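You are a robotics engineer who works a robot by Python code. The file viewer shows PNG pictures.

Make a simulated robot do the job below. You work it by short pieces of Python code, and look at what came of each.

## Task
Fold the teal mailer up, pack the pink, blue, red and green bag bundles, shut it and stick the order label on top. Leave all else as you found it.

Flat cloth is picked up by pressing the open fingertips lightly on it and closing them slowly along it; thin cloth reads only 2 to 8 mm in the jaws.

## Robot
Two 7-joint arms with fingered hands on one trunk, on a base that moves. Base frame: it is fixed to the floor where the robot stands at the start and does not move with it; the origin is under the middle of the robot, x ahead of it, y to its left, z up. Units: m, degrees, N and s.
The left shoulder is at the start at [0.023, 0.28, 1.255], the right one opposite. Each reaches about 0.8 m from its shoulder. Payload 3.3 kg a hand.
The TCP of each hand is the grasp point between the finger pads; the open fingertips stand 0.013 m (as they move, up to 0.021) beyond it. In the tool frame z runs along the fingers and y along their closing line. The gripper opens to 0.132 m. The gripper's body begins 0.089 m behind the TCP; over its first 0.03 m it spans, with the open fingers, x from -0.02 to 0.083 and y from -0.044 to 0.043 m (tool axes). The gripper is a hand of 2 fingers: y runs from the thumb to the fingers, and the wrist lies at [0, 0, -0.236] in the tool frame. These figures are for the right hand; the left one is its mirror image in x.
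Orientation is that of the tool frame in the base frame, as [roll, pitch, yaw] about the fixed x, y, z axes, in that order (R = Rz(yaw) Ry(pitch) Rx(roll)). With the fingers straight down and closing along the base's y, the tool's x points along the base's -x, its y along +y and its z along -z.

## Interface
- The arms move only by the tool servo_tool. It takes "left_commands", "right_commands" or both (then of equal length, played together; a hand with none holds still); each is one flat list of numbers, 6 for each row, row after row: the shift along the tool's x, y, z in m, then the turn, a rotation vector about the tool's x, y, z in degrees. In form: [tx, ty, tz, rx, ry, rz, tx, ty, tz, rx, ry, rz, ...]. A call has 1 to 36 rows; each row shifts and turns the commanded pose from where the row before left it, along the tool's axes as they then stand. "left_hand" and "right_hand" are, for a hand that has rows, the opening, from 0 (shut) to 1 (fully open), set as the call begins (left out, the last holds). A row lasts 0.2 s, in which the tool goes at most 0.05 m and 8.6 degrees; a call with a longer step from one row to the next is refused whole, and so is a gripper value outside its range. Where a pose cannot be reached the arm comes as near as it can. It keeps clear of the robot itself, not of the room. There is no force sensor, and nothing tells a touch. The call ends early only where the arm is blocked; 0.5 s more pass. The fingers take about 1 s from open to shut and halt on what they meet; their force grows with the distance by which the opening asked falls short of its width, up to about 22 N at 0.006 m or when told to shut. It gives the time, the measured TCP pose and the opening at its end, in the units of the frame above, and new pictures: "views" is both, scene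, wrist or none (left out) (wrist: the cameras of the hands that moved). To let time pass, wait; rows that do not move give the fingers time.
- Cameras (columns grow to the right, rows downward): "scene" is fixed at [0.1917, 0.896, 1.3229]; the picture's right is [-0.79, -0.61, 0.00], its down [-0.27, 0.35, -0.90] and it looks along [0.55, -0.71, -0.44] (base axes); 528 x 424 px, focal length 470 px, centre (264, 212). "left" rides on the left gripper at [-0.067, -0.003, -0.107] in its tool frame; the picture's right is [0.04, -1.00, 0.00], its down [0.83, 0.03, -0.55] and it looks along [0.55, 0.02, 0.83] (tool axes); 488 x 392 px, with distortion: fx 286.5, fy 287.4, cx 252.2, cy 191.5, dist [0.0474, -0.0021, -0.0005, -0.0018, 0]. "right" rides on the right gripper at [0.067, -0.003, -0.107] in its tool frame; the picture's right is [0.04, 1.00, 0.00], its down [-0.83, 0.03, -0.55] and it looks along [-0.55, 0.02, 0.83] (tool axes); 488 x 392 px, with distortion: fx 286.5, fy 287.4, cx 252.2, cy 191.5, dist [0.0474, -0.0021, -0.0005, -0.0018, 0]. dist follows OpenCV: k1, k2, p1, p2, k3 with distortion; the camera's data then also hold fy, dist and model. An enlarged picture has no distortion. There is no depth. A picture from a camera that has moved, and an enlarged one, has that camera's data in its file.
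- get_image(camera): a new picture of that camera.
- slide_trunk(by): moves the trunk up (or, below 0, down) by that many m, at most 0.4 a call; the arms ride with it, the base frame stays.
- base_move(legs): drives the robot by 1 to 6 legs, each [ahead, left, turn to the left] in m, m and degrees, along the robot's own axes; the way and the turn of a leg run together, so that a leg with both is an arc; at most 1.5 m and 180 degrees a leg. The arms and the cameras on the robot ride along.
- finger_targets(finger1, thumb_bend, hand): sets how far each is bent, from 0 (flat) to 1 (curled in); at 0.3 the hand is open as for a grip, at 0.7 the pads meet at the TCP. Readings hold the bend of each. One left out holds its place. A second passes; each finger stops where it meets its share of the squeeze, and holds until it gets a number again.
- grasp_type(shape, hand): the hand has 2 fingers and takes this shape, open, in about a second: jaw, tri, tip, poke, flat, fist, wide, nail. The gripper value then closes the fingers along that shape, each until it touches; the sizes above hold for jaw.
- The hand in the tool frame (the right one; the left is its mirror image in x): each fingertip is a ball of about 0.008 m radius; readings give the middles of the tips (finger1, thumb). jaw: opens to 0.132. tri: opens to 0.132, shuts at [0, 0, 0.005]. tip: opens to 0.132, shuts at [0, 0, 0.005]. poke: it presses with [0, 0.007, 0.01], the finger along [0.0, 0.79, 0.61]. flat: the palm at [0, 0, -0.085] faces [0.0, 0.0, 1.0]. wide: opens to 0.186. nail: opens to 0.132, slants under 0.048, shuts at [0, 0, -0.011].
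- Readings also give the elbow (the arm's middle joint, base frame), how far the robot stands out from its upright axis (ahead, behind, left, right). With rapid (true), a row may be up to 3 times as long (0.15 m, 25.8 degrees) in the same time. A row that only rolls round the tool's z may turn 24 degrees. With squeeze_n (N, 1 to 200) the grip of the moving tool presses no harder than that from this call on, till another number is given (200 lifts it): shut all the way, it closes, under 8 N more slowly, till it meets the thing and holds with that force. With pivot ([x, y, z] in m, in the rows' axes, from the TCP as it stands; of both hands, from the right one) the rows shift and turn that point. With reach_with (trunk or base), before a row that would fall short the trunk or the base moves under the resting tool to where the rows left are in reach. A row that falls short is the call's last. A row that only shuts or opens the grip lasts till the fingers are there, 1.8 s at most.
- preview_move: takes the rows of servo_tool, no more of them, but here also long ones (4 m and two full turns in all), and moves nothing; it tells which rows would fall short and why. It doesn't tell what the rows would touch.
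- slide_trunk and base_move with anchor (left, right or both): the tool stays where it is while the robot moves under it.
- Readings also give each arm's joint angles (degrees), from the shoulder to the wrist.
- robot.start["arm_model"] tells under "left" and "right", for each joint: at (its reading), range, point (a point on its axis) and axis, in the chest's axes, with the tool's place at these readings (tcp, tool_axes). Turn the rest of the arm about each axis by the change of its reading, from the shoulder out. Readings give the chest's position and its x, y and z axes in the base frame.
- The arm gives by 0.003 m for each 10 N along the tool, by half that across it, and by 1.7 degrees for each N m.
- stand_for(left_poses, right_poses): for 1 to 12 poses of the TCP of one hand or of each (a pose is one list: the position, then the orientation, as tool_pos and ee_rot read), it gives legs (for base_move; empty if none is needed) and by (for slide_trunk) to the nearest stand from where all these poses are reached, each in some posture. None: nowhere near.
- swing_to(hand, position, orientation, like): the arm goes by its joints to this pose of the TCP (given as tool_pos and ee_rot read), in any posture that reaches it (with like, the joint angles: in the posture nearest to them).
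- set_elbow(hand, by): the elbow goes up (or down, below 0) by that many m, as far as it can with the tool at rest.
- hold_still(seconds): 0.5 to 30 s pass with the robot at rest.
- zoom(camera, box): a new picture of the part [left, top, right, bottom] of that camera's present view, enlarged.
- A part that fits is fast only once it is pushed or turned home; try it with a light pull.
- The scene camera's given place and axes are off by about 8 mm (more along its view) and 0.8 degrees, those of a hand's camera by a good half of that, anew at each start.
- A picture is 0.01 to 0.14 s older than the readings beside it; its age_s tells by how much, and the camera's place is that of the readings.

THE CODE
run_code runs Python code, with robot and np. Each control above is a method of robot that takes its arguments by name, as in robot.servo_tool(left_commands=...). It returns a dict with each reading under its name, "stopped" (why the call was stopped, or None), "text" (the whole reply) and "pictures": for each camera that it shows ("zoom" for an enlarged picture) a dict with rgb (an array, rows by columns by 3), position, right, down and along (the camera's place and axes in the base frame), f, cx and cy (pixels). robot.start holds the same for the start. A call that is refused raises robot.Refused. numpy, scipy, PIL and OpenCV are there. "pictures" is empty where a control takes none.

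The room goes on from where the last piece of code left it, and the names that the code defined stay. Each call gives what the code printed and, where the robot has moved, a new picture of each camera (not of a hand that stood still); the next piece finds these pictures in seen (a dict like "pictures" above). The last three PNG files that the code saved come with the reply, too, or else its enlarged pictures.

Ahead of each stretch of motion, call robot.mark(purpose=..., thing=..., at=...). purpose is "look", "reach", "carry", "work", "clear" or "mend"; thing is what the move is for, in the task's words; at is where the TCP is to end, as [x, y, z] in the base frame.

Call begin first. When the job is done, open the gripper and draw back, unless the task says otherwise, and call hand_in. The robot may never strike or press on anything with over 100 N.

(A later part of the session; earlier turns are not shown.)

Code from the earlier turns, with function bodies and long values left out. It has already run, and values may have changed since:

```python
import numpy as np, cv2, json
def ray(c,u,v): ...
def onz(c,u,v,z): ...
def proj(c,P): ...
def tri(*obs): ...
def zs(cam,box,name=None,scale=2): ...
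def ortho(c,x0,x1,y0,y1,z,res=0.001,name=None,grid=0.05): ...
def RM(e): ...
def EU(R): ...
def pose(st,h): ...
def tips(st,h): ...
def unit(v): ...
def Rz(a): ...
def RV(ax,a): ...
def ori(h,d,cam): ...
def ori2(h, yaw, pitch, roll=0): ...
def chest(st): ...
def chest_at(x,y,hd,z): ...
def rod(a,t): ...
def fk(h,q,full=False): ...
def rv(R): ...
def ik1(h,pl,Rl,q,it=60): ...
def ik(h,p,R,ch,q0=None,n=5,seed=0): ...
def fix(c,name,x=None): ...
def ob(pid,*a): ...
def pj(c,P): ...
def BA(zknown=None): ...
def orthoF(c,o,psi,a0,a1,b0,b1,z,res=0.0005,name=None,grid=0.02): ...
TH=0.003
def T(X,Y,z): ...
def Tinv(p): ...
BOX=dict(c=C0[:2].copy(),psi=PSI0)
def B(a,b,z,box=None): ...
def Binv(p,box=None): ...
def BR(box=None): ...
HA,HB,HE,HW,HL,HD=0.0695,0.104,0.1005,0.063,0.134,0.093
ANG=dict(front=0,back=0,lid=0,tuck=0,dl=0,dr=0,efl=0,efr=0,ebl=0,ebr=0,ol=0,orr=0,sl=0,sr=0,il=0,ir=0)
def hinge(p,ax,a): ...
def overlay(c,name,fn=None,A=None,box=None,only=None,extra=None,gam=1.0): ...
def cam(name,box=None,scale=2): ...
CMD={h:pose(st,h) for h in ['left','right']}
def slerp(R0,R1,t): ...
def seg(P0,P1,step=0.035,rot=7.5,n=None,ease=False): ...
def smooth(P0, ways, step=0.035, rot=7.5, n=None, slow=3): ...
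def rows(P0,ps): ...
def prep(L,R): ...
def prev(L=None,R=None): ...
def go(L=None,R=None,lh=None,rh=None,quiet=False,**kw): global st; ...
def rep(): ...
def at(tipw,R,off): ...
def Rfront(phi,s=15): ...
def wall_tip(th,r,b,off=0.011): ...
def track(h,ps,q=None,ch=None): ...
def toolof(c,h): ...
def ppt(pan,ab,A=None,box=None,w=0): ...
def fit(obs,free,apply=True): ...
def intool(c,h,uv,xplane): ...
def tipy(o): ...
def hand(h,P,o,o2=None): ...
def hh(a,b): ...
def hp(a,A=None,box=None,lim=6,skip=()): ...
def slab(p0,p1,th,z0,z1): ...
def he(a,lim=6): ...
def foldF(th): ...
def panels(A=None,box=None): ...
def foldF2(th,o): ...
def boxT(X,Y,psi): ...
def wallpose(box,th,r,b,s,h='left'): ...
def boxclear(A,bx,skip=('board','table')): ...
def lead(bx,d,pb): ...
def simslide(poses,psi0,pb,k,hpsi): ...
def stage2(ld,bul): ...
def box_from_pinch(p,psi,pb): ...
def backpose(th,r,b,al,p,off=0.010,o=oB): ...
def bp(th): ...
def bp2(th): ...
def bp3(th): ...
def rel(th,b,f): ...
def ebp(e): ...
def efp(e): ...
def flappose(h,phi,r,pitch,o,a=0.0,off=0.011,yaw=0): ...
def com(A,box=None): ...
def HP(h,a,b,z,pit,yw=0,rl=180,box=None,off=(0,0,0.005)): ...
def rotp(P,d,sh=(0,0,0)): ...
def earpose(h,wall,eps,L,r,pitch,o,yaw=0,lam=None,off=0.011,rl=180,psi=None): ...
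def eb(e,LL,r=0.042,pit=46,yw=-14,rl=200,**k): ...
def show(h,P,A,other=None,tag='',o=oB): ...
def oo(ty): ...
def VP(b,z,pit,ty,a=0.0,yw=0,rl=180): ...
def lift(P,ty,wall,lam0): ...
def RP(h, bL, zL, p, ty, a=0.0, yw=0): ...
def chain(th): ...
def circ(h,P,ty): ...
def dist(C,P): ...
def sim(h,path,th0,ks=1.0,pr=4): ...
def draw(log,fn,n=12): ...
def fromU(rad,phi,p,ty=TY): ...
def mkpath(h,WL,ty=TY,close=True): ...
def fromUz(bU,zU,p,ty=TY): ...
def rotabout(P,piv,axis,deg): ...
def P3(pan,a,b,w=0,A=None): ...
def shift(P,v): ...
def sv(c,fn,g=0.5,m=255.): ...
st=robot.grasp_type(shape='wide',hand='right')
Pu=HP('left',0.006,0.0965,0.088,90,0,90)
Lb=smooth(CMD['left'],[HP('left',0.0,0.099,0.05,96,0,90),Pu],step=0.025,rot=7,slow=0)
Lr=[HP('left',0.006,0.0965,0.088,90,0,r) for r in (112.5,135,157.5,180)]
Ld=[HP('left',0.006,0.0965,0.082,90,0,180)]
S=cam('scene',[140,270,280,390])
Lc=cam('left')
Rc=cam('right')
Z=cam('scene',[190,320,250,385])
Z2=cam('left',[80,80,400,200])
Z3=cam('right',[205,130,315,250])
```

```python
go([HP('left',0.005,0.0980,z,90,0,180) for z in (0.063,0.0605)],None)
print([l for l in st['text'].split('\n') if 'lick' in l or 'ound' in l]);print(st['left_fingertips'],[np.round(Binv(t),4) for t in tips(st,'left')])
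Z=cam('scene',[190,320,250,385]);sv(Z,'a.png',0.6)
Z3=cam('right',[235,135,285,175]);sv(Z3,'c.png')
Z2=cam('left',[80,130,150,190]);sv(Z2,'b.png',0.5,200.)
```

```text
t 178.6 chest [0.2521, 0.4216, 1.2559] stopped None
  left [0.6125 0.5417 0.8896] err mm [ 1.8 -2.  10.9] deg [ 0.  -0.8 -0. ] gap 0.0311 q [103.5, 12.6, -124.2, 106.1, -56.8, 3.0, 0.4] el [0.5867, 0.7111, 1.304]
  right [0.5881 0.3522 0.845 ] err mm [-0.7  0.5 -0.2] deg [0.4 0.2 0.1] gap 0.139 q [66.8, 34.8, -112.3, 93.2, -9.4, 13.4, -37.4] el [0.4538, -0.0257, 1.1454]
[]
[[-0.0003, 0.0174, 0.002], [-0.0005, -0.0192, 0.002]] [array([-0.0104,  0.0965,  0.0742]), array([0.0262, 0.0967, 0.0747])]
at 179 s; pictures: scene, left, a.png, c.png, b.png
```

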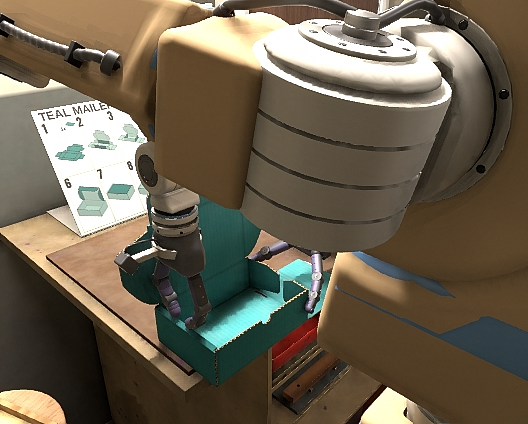

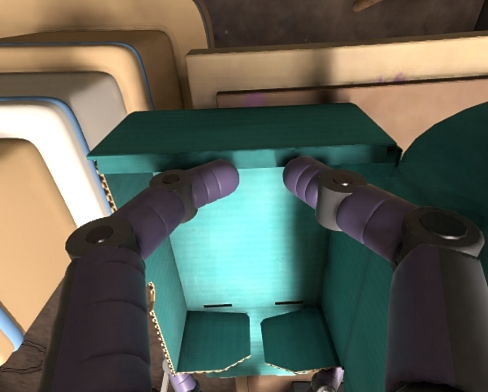

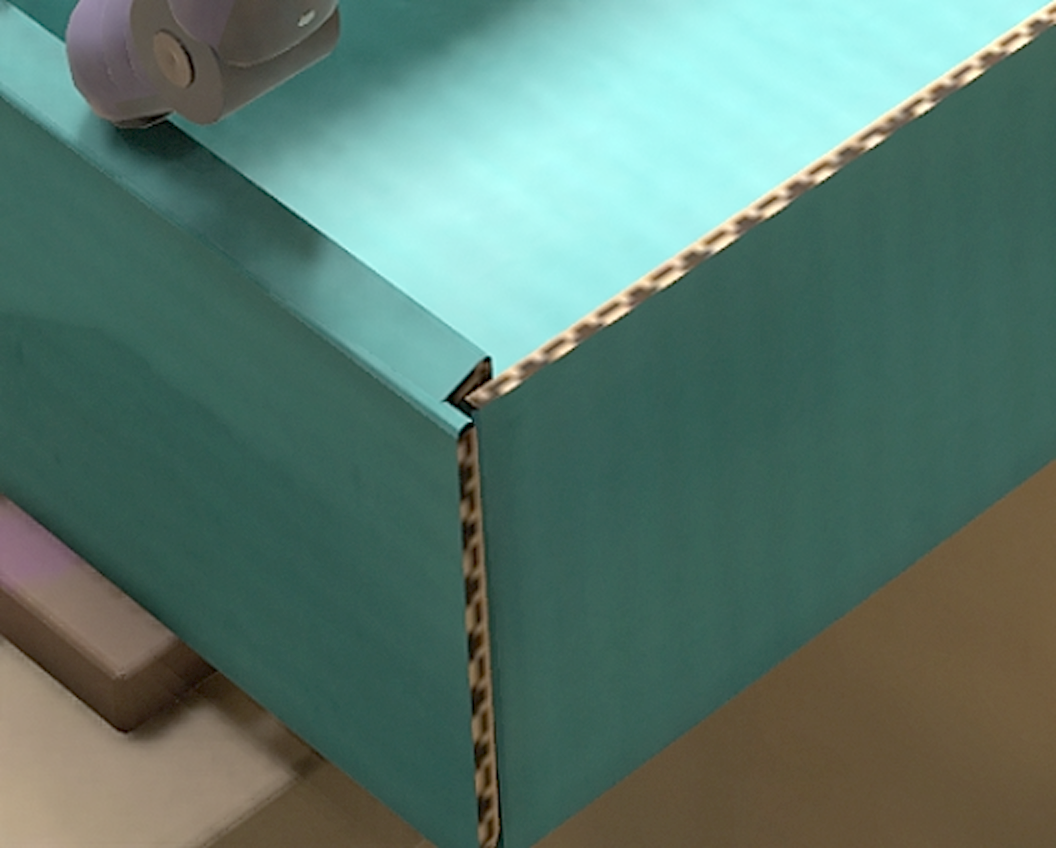

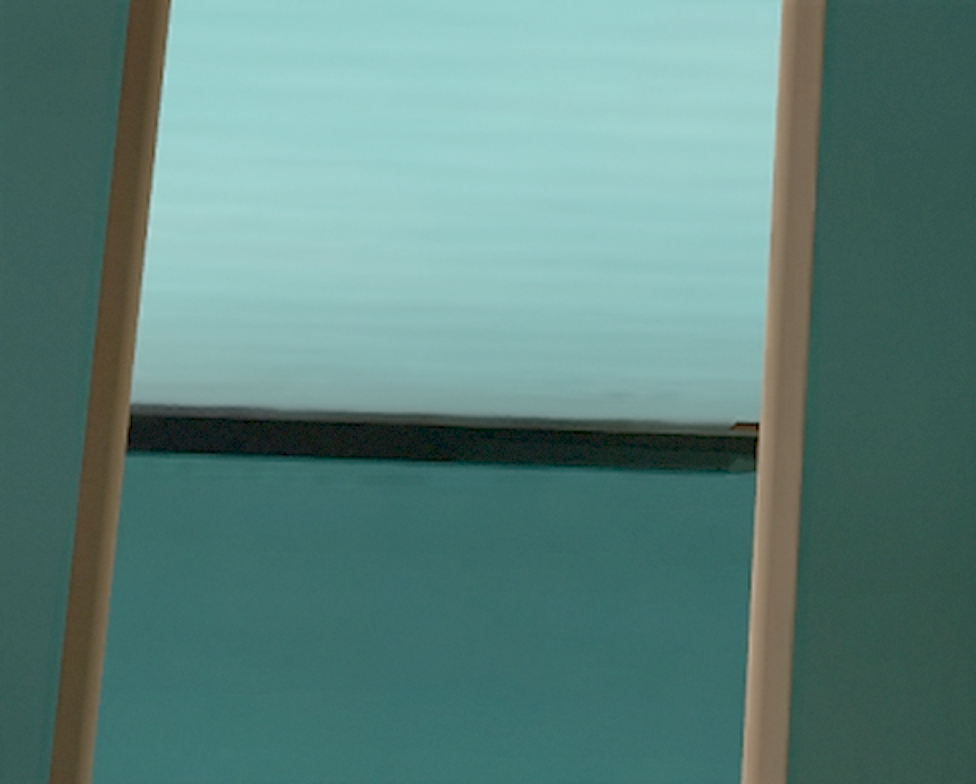

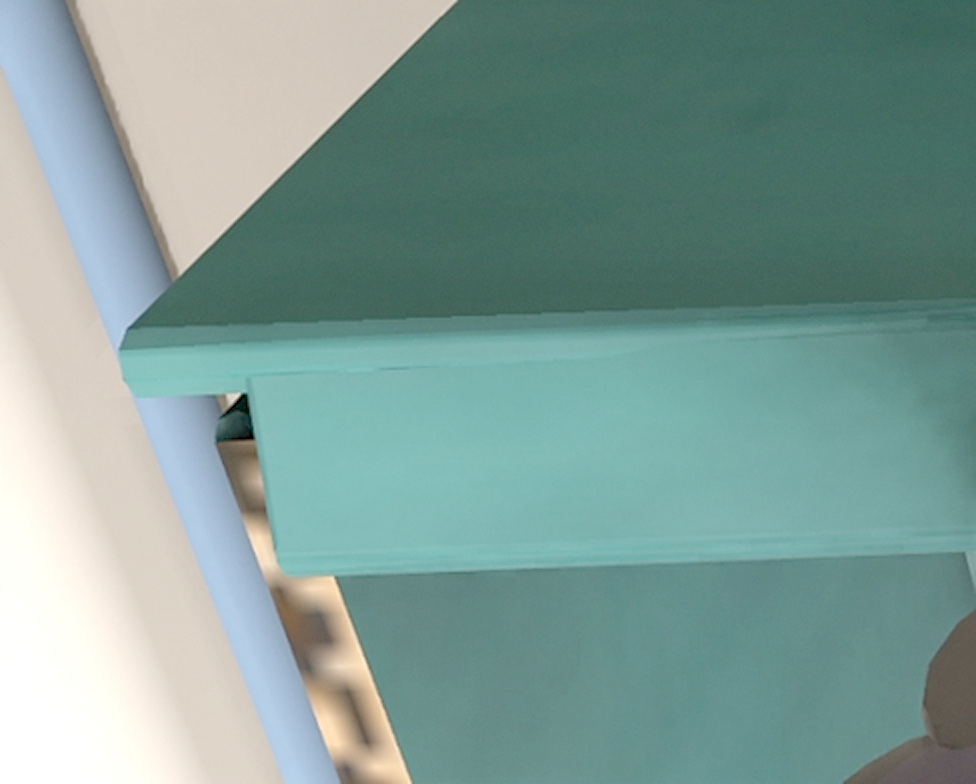

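```python
robot.mark(purpose='mend',thing='teal mailer: let the front wall stand clear of the strip',at=list(map(float,CMD['right'][0]+BR()@[-0.0025,0,-0.004])))
R0=CMD['right']
Rb=[shift(R0,[0,0,-0.002]),shift(R0,[0,0,-0.004]),shift(R0,[0,0,-0.004]),shift(R0,BR()@[-0.0013,0,-0.004]),shift(R0,BR()@[-0.0025,0,-0.004])]
go([HP('left',0.005,0.098,z,90,0,180) for z in (0.072,0.081)],Rb,lh=0.22)
print(st['left_fingertips'],[np.round(Binv(t),4) for t in tips(st,'right')])
Z=cam('scene',[190,320,250,385]);sv(Z,'a.png',0.6)
Z2=cam('left',[75,115,145,175]);sv(Z2,'b.png',0.5,200.)
Rc=cam('right');overlay(Rc,'right','c.png',gam=0.6)
```

```text
t 179.8 chest [0.2536, 0.4216, 1.2549] stopped None
  left [0.6106 0.5438 0.8975] err mm [-0.1  0.1 -1.7] deg [ 0.2  0.2 -0.1] gap 0.0282 q [105.6, 12.8, -124.5, 107.3, -56.5, 5.3, 1.1] el [0.5829, 0.7124, 1.314]
  right [0.5865 0.3538 0.8429] err mm [0.1 1.8 1.7] deg [0.2 0.1 0.1] gap 0.1395 q [66.4, 35.0, -112.4, 93.7, -9.1, 12.8, -37.9] el [0.4537, -0.0259, 1.1408]
[[-0.0002, 0.0213, 0.0047], [0.0003, -0.0222, 0.0052]] [array([-0.0777, -0.0914,  0.0284]), array([ 0.0832, -0.0932,  0.0293])]
at 180 s; pictures: scene, right, left, a.png, b.png, c.png
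```

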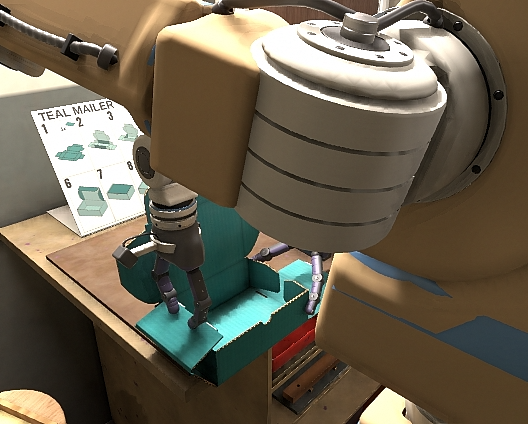

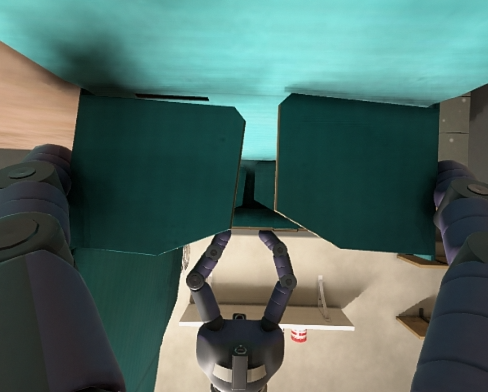

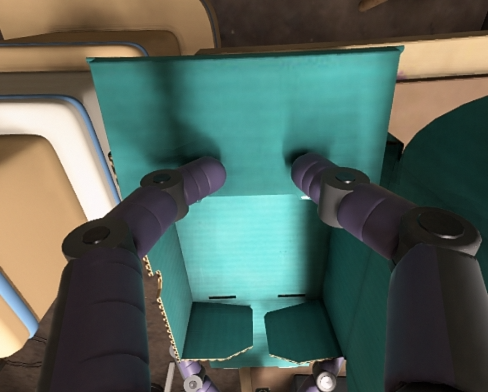

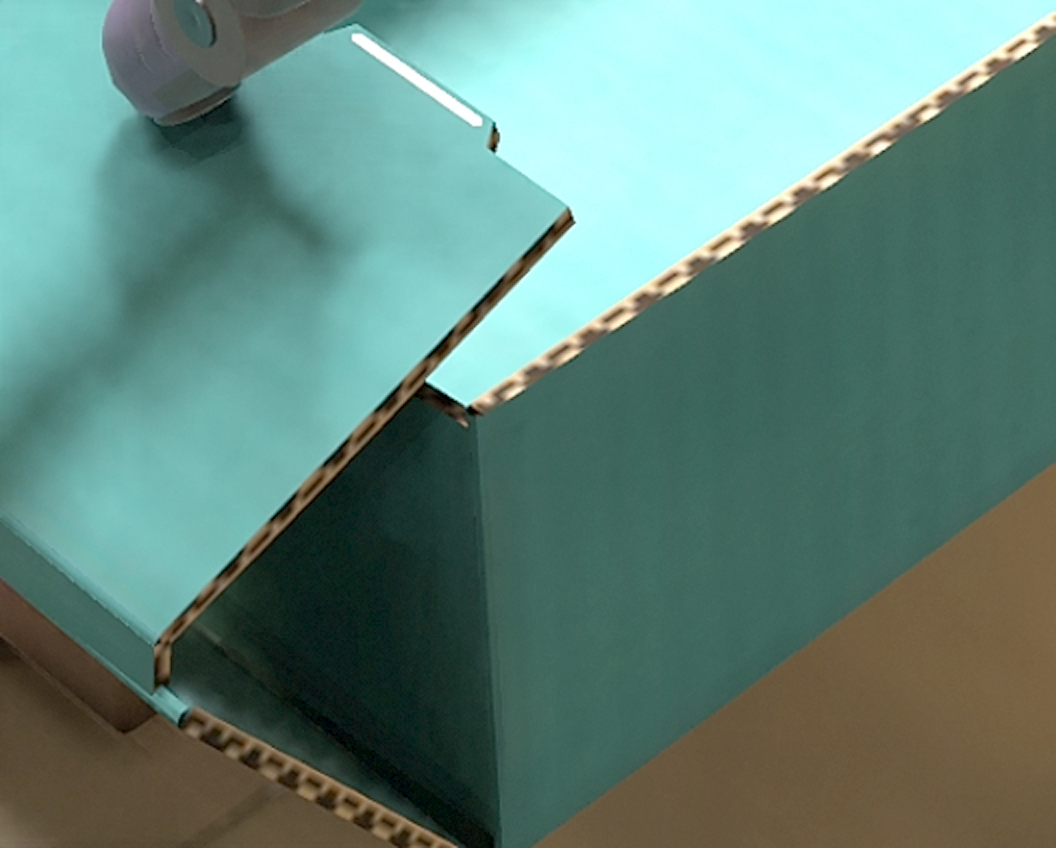

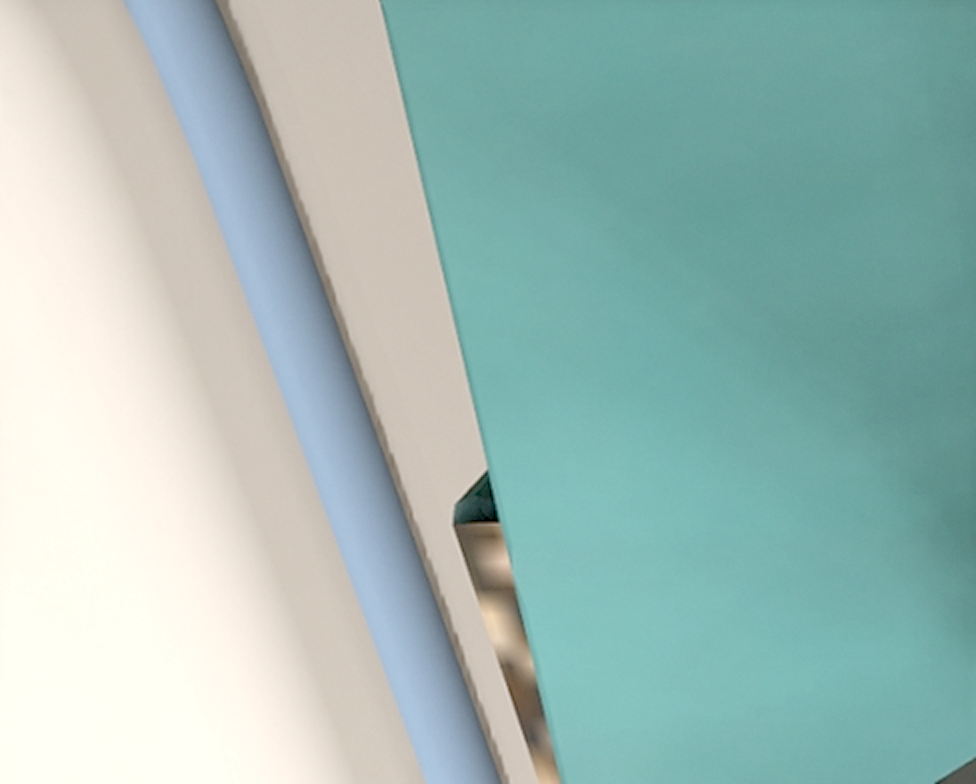

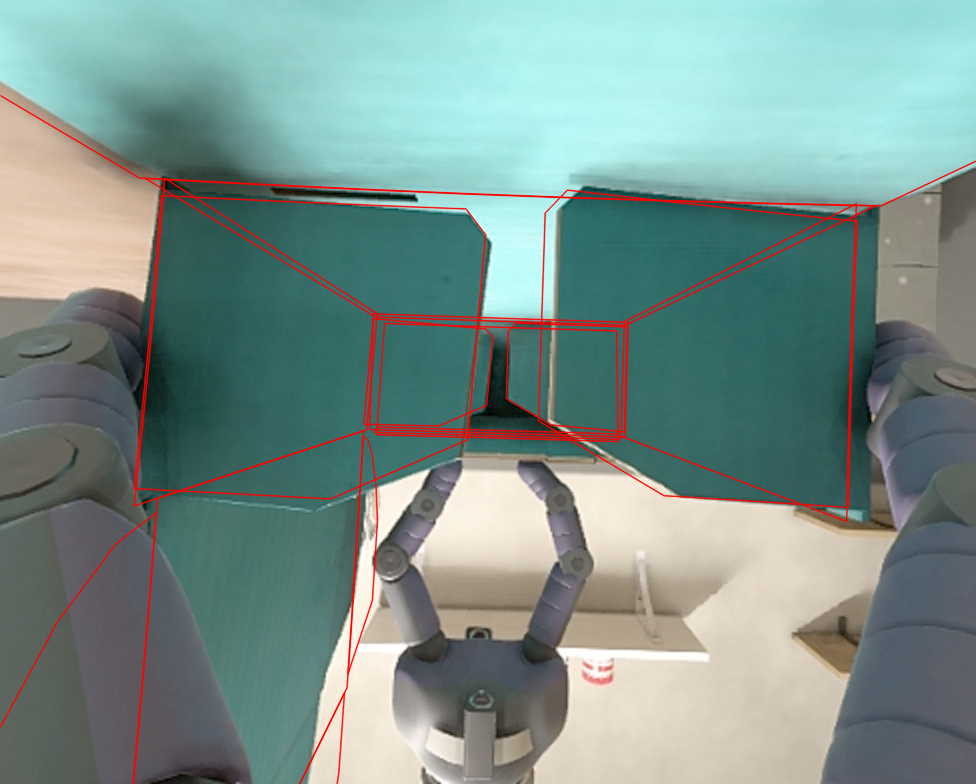

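```python
print(BOX, ANG)
c1=cam('scene'); c2=cam('left'); c3=cam('right')
sv(c1,'s.png'); sv(c2,'l.png'); sv(c3,'r.png')
```

```text
{'c': array([0.5955, 0.4468]), 'psi': np.float64(-5.984681246397932)} {'front': np.float64(90.17436109640437), 'back': np.float64(86.6929389406128), 'lid': np.float64(1.919823307404444), 'tuck': 0, 'dl': 0, 'dr': 0, 'efl': 90, 'efr': np.float64(77.95004080625826), 'ebl': 90, 'ebr': np.float64(78.96945045358784), 'ol': np.float64(90.11819200762565), 'orr': 0, 'sl': 70, 'sr': 0, 'il': 110, 'ir': 0, 'tilt': 0, 'roll': np.float64(-0.07406306047680651), 'dz': np.float64(0.03856487552052404)}
at 180 s; pictures: s.png, l.png, r.png
```

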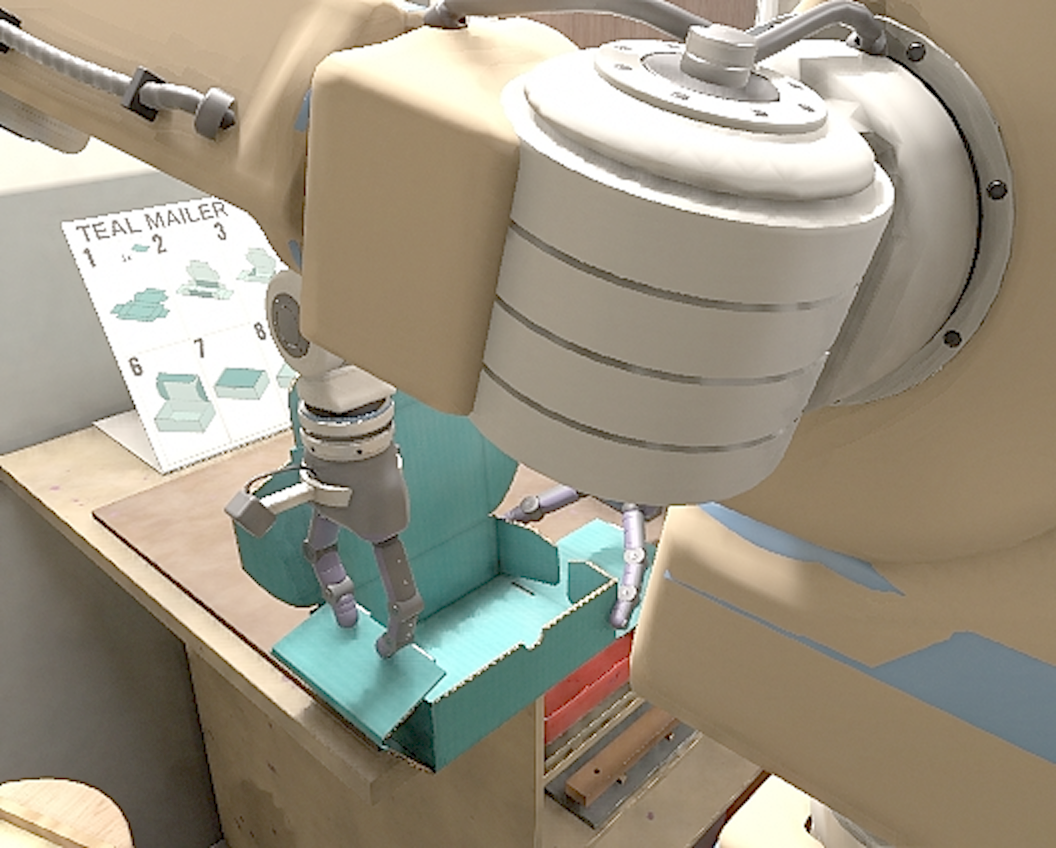

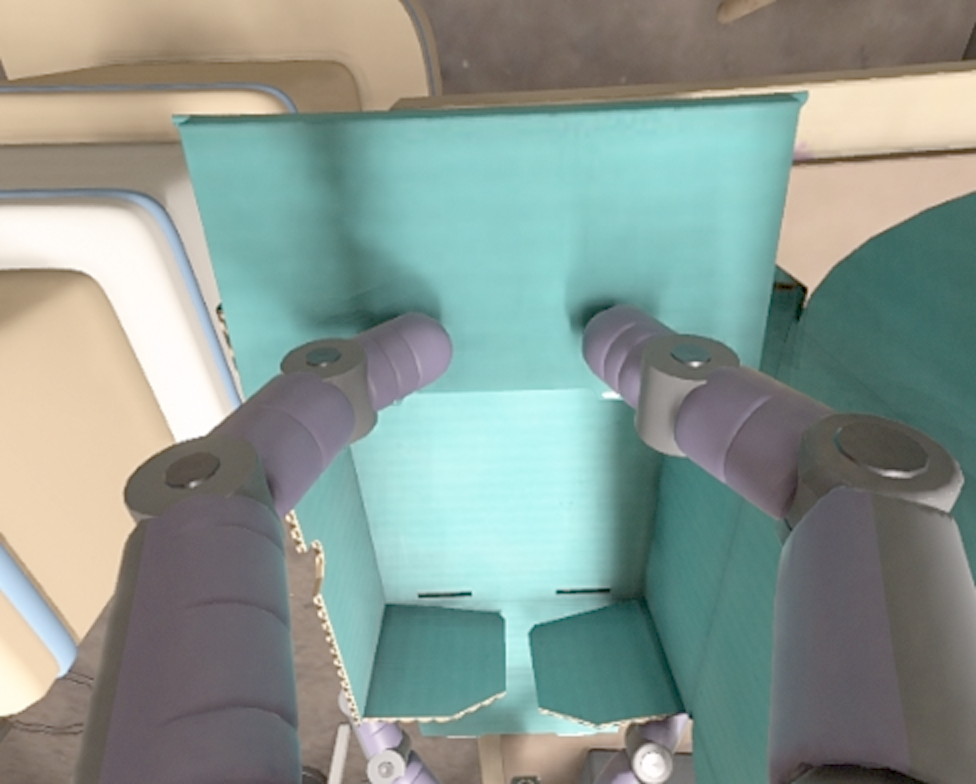

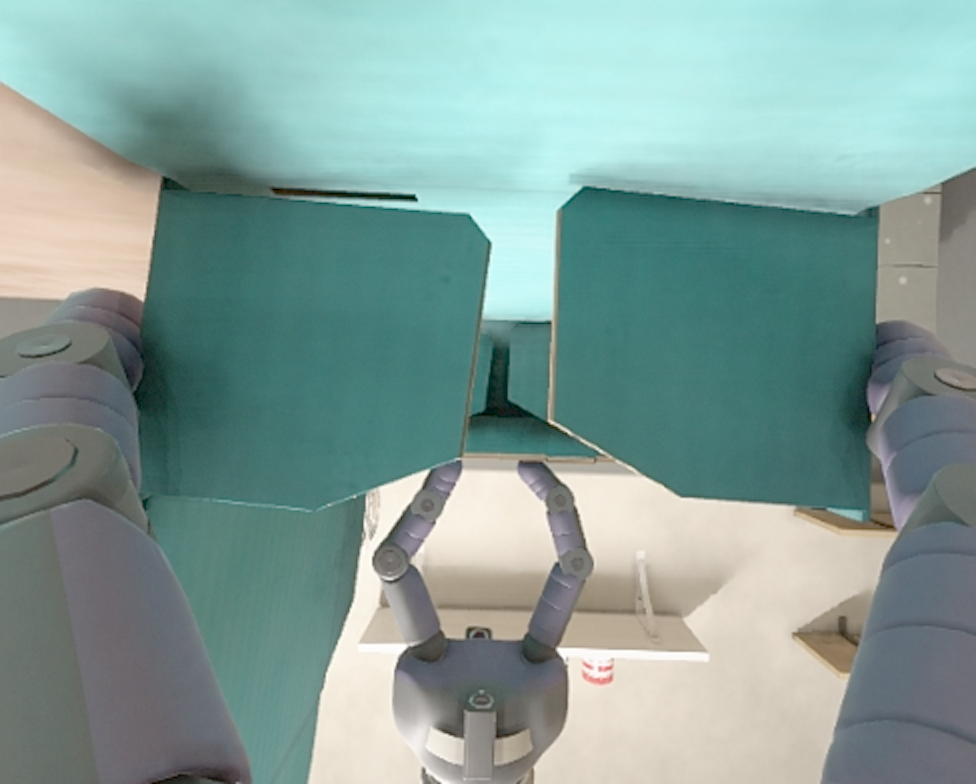

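```python
z1=cam('scene',[125,280,245,395]); sv(z1,'s.png',0.7)
z2=cam('right',[215,150,325,250]); sv(z2,'r.png',0.6)
print(z1['rgb'].shape,z2['rgb'].shape)
```

```text
(848, 1056, 3) (784, 976, 3)
at 180 s; pictures: s.png, r.png
```

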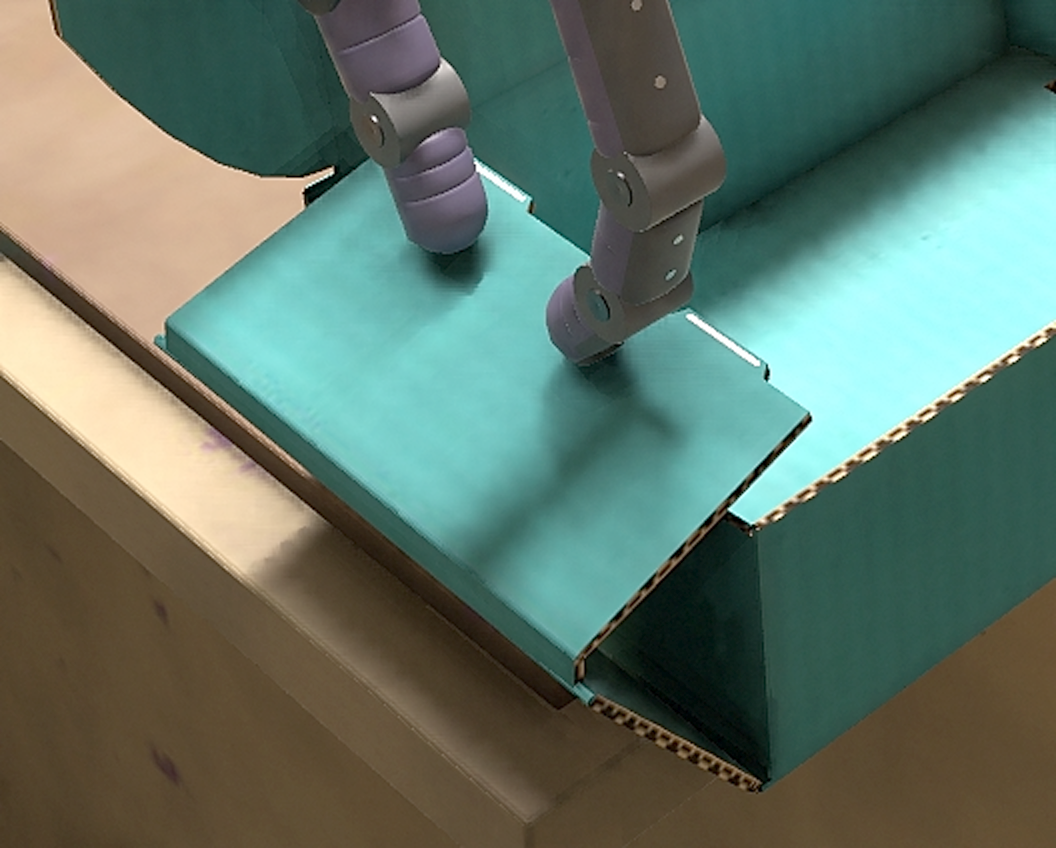

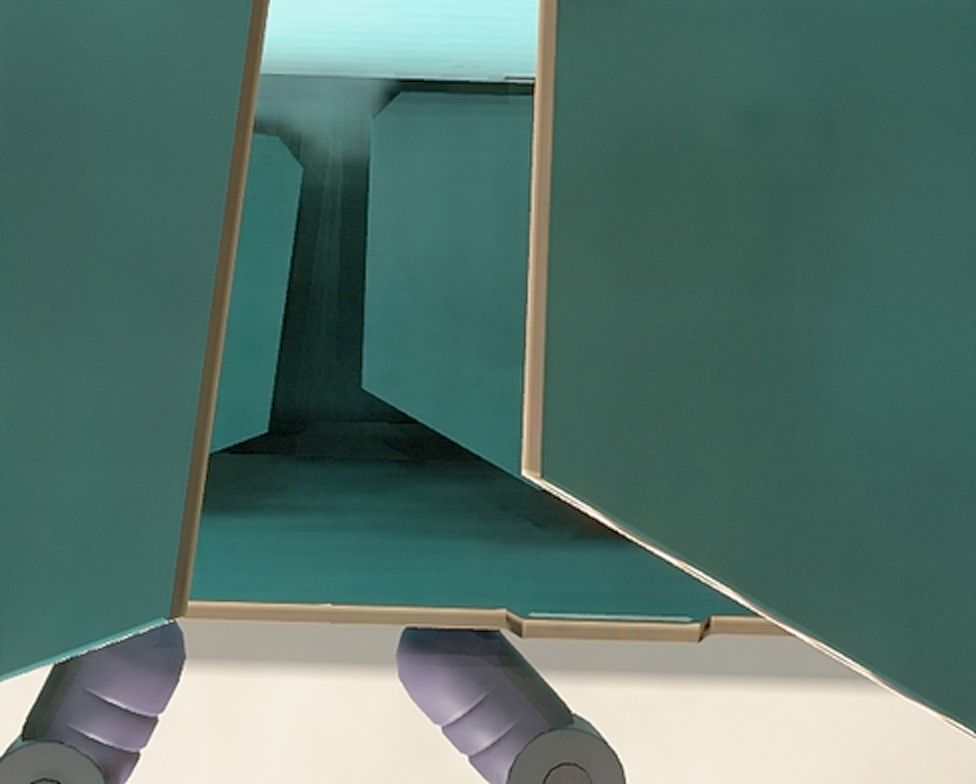

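```python
print(TH)
ANG.update(ol=45,sl=48,il=70)
fit([('scene',z1,(810,415),'il',(-0.0665,0.061)),('scene',z1,(578,655),'il',(-0.0665,0.0)),('scene',z1,(762,790),'base',(-0.0705,0.104))],['ol'],apply=False) if False else None
z3=cam('scene',[180,355,225,392]); sv(z3,'a.png',0.6)
z4=cam('scene',[195,312,225,338]); sv(z4,'b.png',0.8)
z5=cam('left',[195,275,325,325]); sv(z5,'c.png',0.9)
```

```text
0.003
at 180 s; pictures: a.png, b.png, c.png
```

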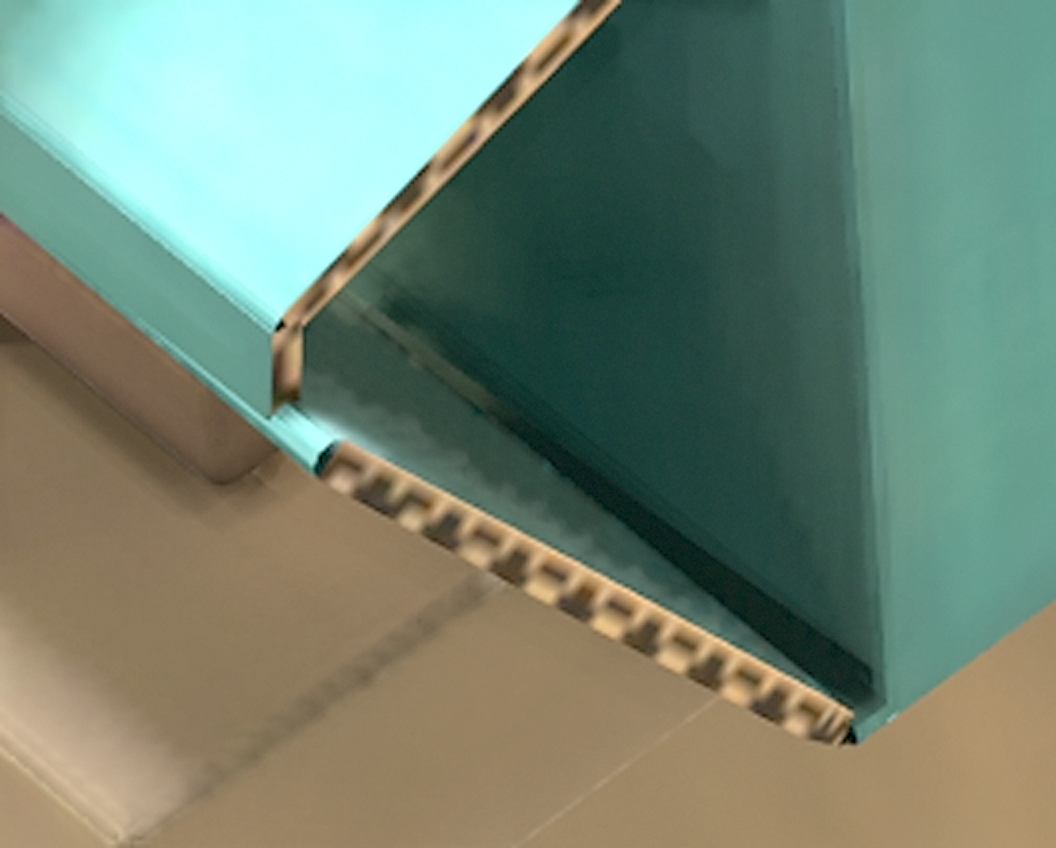

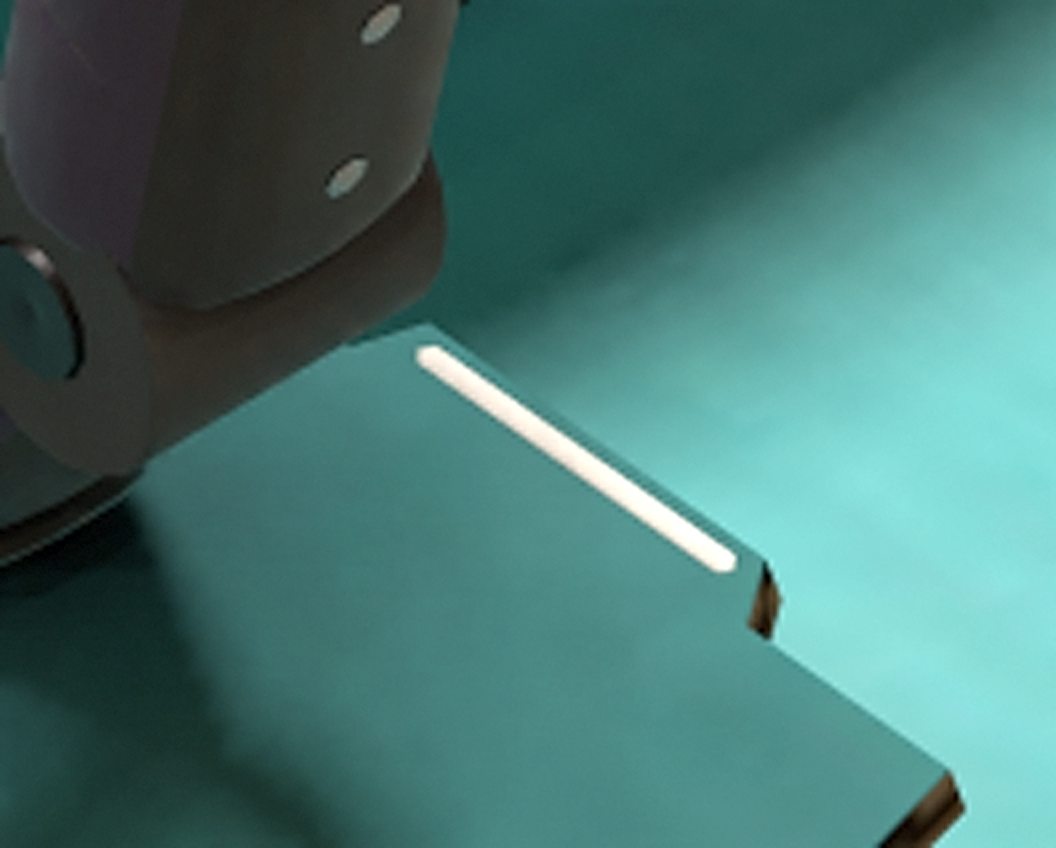

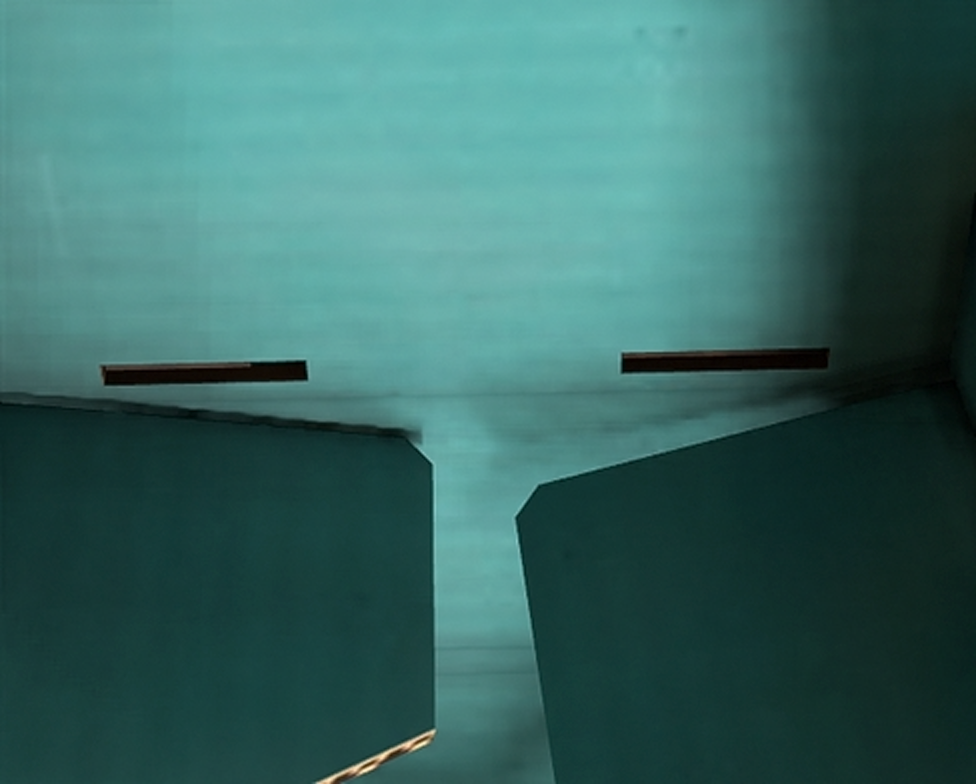

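```python
ANG.update(ol=45,sl=48,il=65)
obs=[('scene',z1,(807,411),'il',(-0.0635,0.235,-0.003)),('scene',z1,(576,656),'il',(-0.066,0.1745,-0.003)),('scene',z1,(166,322),'il',(0.066,0.1745,-0.003)),
('scene',z3,(322,458),'ol',(-0.0705,0.1675,-0.0015)),('scene',z3,(850,730),'base',(-0.0705,0.104,-0.0015)),
('left',c2,(174,118),'ol',(-0.0705,0.1675,-0.002)),('left',c2,(807,94),'ol',(0.0705,0.1675,-0.002)),
('left',z5,(102,366),'base',(-0.051,-0.0954)),('left',z5,(307,361),'base',(-0.022,-0.0954)),('left',z5,(622,353),'base',(0.022,-0.0954)),('left',z5,(829,348),'base',(0.051,-0.0954)),
('scene',z1,(752,530),'front',(-HA-HW,HE,-0.0015))]
fit(obs,['x','y','psi','ol','sl','il','front'])
overlay(z1,'scene','a.png',gam=0.7); overlay(c2,'left','b.png',gam=0.6); overlay(c3,'right','c.png',gam=0.6)
print(HW)
for h in ['left','right']: print(h,[np.round(Binv(t),4) for t in tips(st,h)])
```

```text
delta {'x': np.float64(-1.0), 'y': np.float64(2.5), 'psi': np.float64(-0.1), 'ol': np.float64(10.9), 'sl': np.float64(-18.4), 'il': np.float64(13.3), 'front': np.float64(1.6)} res mm [-0.1  0.  -0.5 -0.8 -0.3 -1.2  1.1 -0.5  0.4  3.  -3.6 -0.4  1.1 -1.3 -0.9  1.9 -0.3  1.9  0.3  1.9  1.   1.9 -0.3  0.5]
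{'c': array([0.5945, 0.4493]), 'psi': np.float64(-6.074512491670026)} [ 0.014  -0.1106  0.    ] {'front': 91.8, 'back': 86.7, 'lid': 1.9, 'efl': 90.0, 'efr': 78.0, 'ebl': 90.0, 'ebr': 79.0, 'ol': 55.9, 'sl': 29.6, 'il': 78.3, 'roll': -0.1, 'dz': 0.0}
0.063
left [array([-0.0153,  0.0959,  0.0797]), array([0.0282, 0.0954, 0.079 ])]
right [array([-0.0763, -0.094 ,  0.0284]), array([ 0.0846, -0.0955,  0.0293])]
at 180 s; pictures: a.png, b.png, c.png
```

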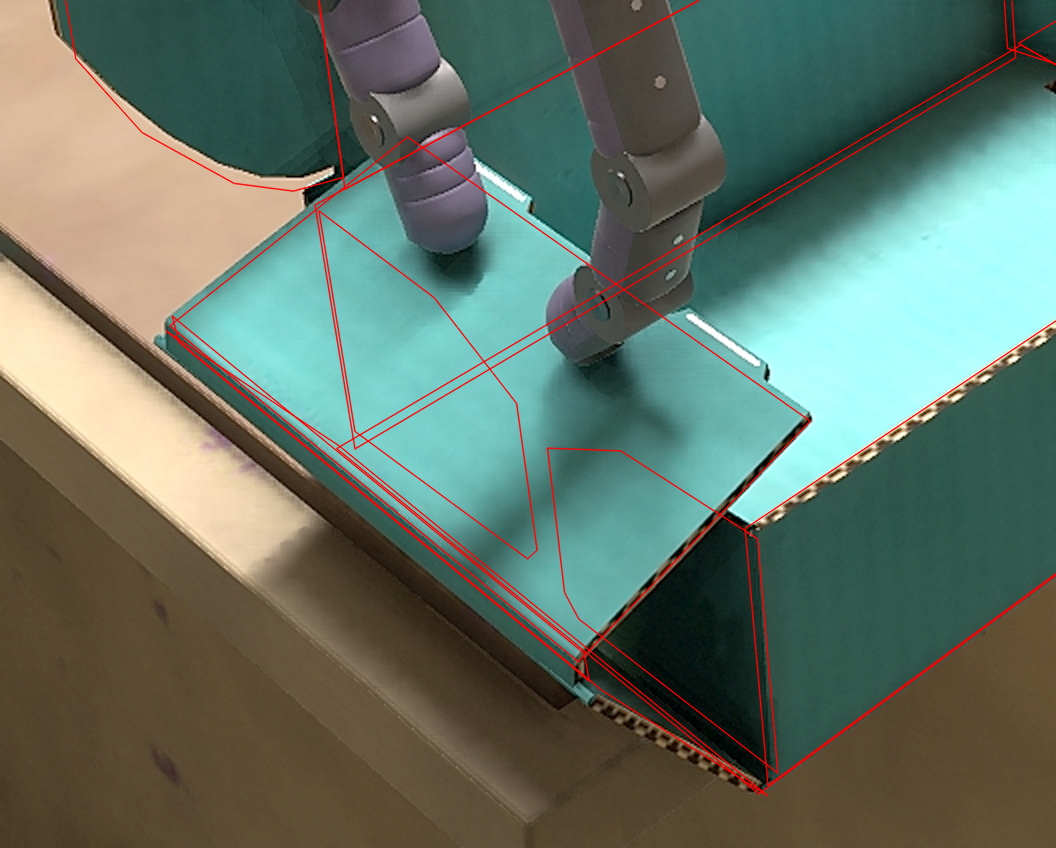

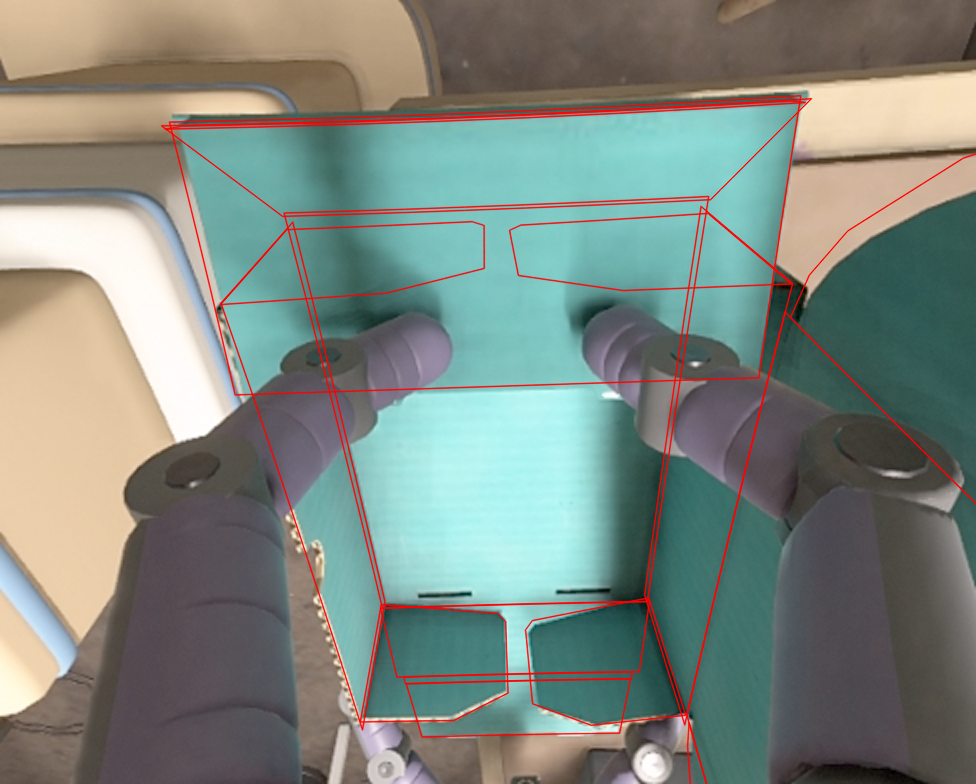

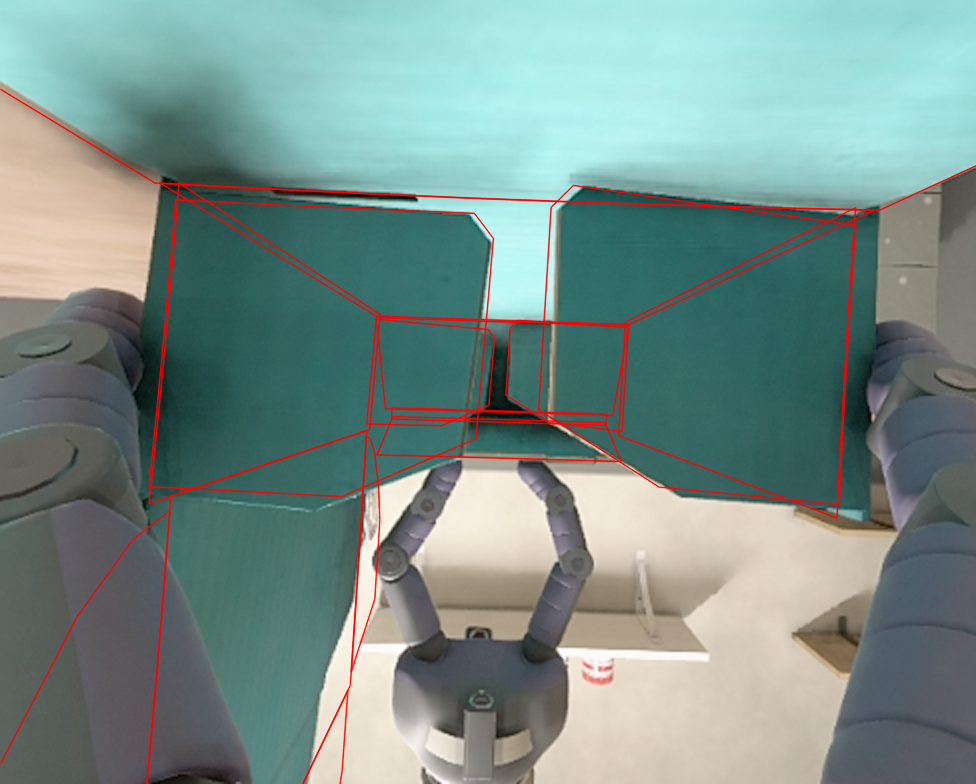

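```python
def ona(c,name,uv,a):
    cf=fix(c,name);d=ray(cf,uv) if False else None
    v=cf['along']+cf['right']*(uv[0]-cf['cx'])/cf['f']+cf['down']*(uv[1]-cf['cy'])/cf.get('fy',cf['f'])
    o=Binv(cf['position']);v=BR().T@v;t=(a-o[0])/v[0];return o+t*v
pts={'base hinge':((850,730),-0.0705),'outer top':((322,458),-0.0705),'strip out':((287,408),-0.0665),'strip in':((289,327),-0.0665),'inner mid':((600,5),-0.0655)}
Q={k:ona(z3,'scene',*v) for k,v in pts.items()}
for k,v in Q.items(): print(k,np.round(v,4))
def ang(p,q): d=q-p; return np.degrees(np.arctan2(d[2],d[1]))*1, np.hypot(d[1],d[2])
print(ang(Q['base hinge'],Q['outer top']),ang(Q['strip out'],Q['strip in']),ang(Q['strip in'],Q['inner mid']))
print(ona(z1,'scene',(809,416),-0.0635))
print(robot.start.keys())
print(st['text'])
```

```text
base hinge [-0.0705  0.1043  0.0025]
outer top [-0.0705  0.141   0.0514]
strip out [-0.0665  0.1403  0.0519]
strip in [-0.0665  0.1397  0.0577]
inner mid [-0.0655  0.1154  0.0648]
(np.float64(53.09093749076349), np.float64(0.0611407062445673)) (np.float64(96.38610204291646), np.float64(0.005755482299617199)) (np.float64(163.68403476596228), np.float64(0.025299316485297048))
[-0.0635  0.082   0.0749]
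dict_keys(['stopped', 'text', 'clock', 'left_tool_pos', 'left_ee_rot', 'left_finger_gap', 'left_shape', 'left_bend', 'left_fingertips', 'left_joint angles', 'left_elbow', 'right_tool_pos', 'right_ee_rot', 'right_finger_gap', 'right_shape', 'right_bend', 'right_fingertips', 'right_joint angles', 'right_elbow', 'trunk travel left (down, up)', 'robot x, y, heading', 'stands out', 'chest position', 'chest axes', 'pictures', 'arm_model'])
clock: 179.8
left_tool_pos: [0.6106, 0.5438, 0.8975]
left_ee_rot: [179.8, 0.2, -96.1]
left_finger_gap: 0.0282
left_shape: jaw
left_bend: [0.61, 0.61]
left_fingertips: [[-0.0002, 0.0213, 0.0047], [0.0003, -0.0222, 0.0052]]
left_joint angles: [105.6, 12.8, -124.5, 107.3, -56.5, 5.3, 1.1]
left_elbow: [0.5829, 0.7124, 1.314]
right_tool_pos: [0.5865, 0.3538, 0.8429]
right_ee_rot: [179.7, 56.2, -96.4]
right_finger_gap: 0.1395
right_shape: wide
right_bend: [0.25, 0.19]
right_fingertips: [[0.0003, 0.0784, 0.0023], [-0.0001, -0.0825, 0.0005]]
right_joint angles: [66.4, 35.0, -112.4, 93.7, -9.1, 12.8, -37.9]
right_elbow: [0.4537, -0.0259, 1.1408]
left joints allow a turn about the tool's z of: [180.0, -180.0]
right joints allow a turn about the tool's z of: [230.0, -150.0]
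trunk travel left (down, up): [-0.536, 0.225]
robot x, y, heading: [0.2492, 0.4198, -5.7]
stands out: [0.436, 0.308, 0.384, 0.499]
chest position: [0.2536, 0.4216, 1.2549]
chest axes: [[0.995, -0.099, -0.0166], [0.099, 0.9951, 0.0006], [0.0165, -0.0022, 0.9999]]
at 180 s; pictures: none, as the robot has not moved
```

```python
print([j['range'] for j in robot.start['arm_model']['left']['joints']] if 'joints' in robot.start['arm_model']['left'] else robot.start['arm_model']['left'])
ANG.update(ol=54,sl=38,il=71)
def LP(h,bL,zL,p,ty,a,g):
    s=1 if h=='left' else -1
    R0=ori2(h,BOX['psi']-s*90,p,-90*s)
    up=BR()@np.array([0,-s*np.sin(np.radians(p)),np.cos(np.radians(p))]);sg=1 if R0[:,1]@up>0 else -1
    R=RV(BR()@np.array([0,1.,0]),-g)@R0
    return at(B(a,s*bL,zL),R,[0,-sg*ty,0.005])
def bx(P): return np.round(Binv(P[0]),4), np.round(BR().T@P[1],2).T.tolist()
Pend=LP('left',0.1135,0.012,90,0.013,0.052,45)
print(bx(Pend))
P0=LP('left',0.158,0.047,54,0.033,0.005,20);print(bx(P0))
```

```text
{'at': [-26.36, 143.55, 20.77, 110.74, -53.97, 35.67, -124.08], 'range': [[-66.0, 170.0], [-23.0, 147.0], [-147.0, 147.0], [2.0, 144.0], [-84.0, 84.0], [-115.0, 115.0], [-172.0, 172.0]], 'point': [[0.0155, 0.2119, 0.0013], [0.0155, 0.278, 0.0014], [0.0465, 0.3298, 0.0646], [0.1451, 0.4425, 0.2057], [0.3116, 0.3611, 0.1305], [0.3469, 0.3843, 0.0737], [0.3479, 0.3845, 0.0187]], 'axis': [[0.0, -1.0, -0.0018], [0.8976, 0.0008, -0.4407], [-0.3545, -0.5929, -0.7231], [0.0734, 0.7533, -0.6536], [-0.6616, -0.4536, -0.5971], [-0.5603, 0.8282, -0.0083], [-0.019, -0.0029, 0.9998]], 'slides': [False, False, False, False, False, False, False], 'tcp': [0.3514, 0.385, -0.1626], 'tool_axes': [[-0.9998, 0.0, -0.019], [-0.0001, 1.0, 0.0029], [0.019, 0.0029, -0.9998]]}
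(array([0.0485, 0.1005, 0.0155]), [[-0.71, 0.0, -0.71], [0.0, 1.0, -0.0], [0.71, -0.0, -0.71]])
(array([-0.003 ,  0.1342,  0.069 ]), [[-0.94, -0.0, -0.34], [0.2, 0.81, -0.55], [0.28, -0.59, -0.76]])
at 180 s; pictures: none, as the robot has not moved
```

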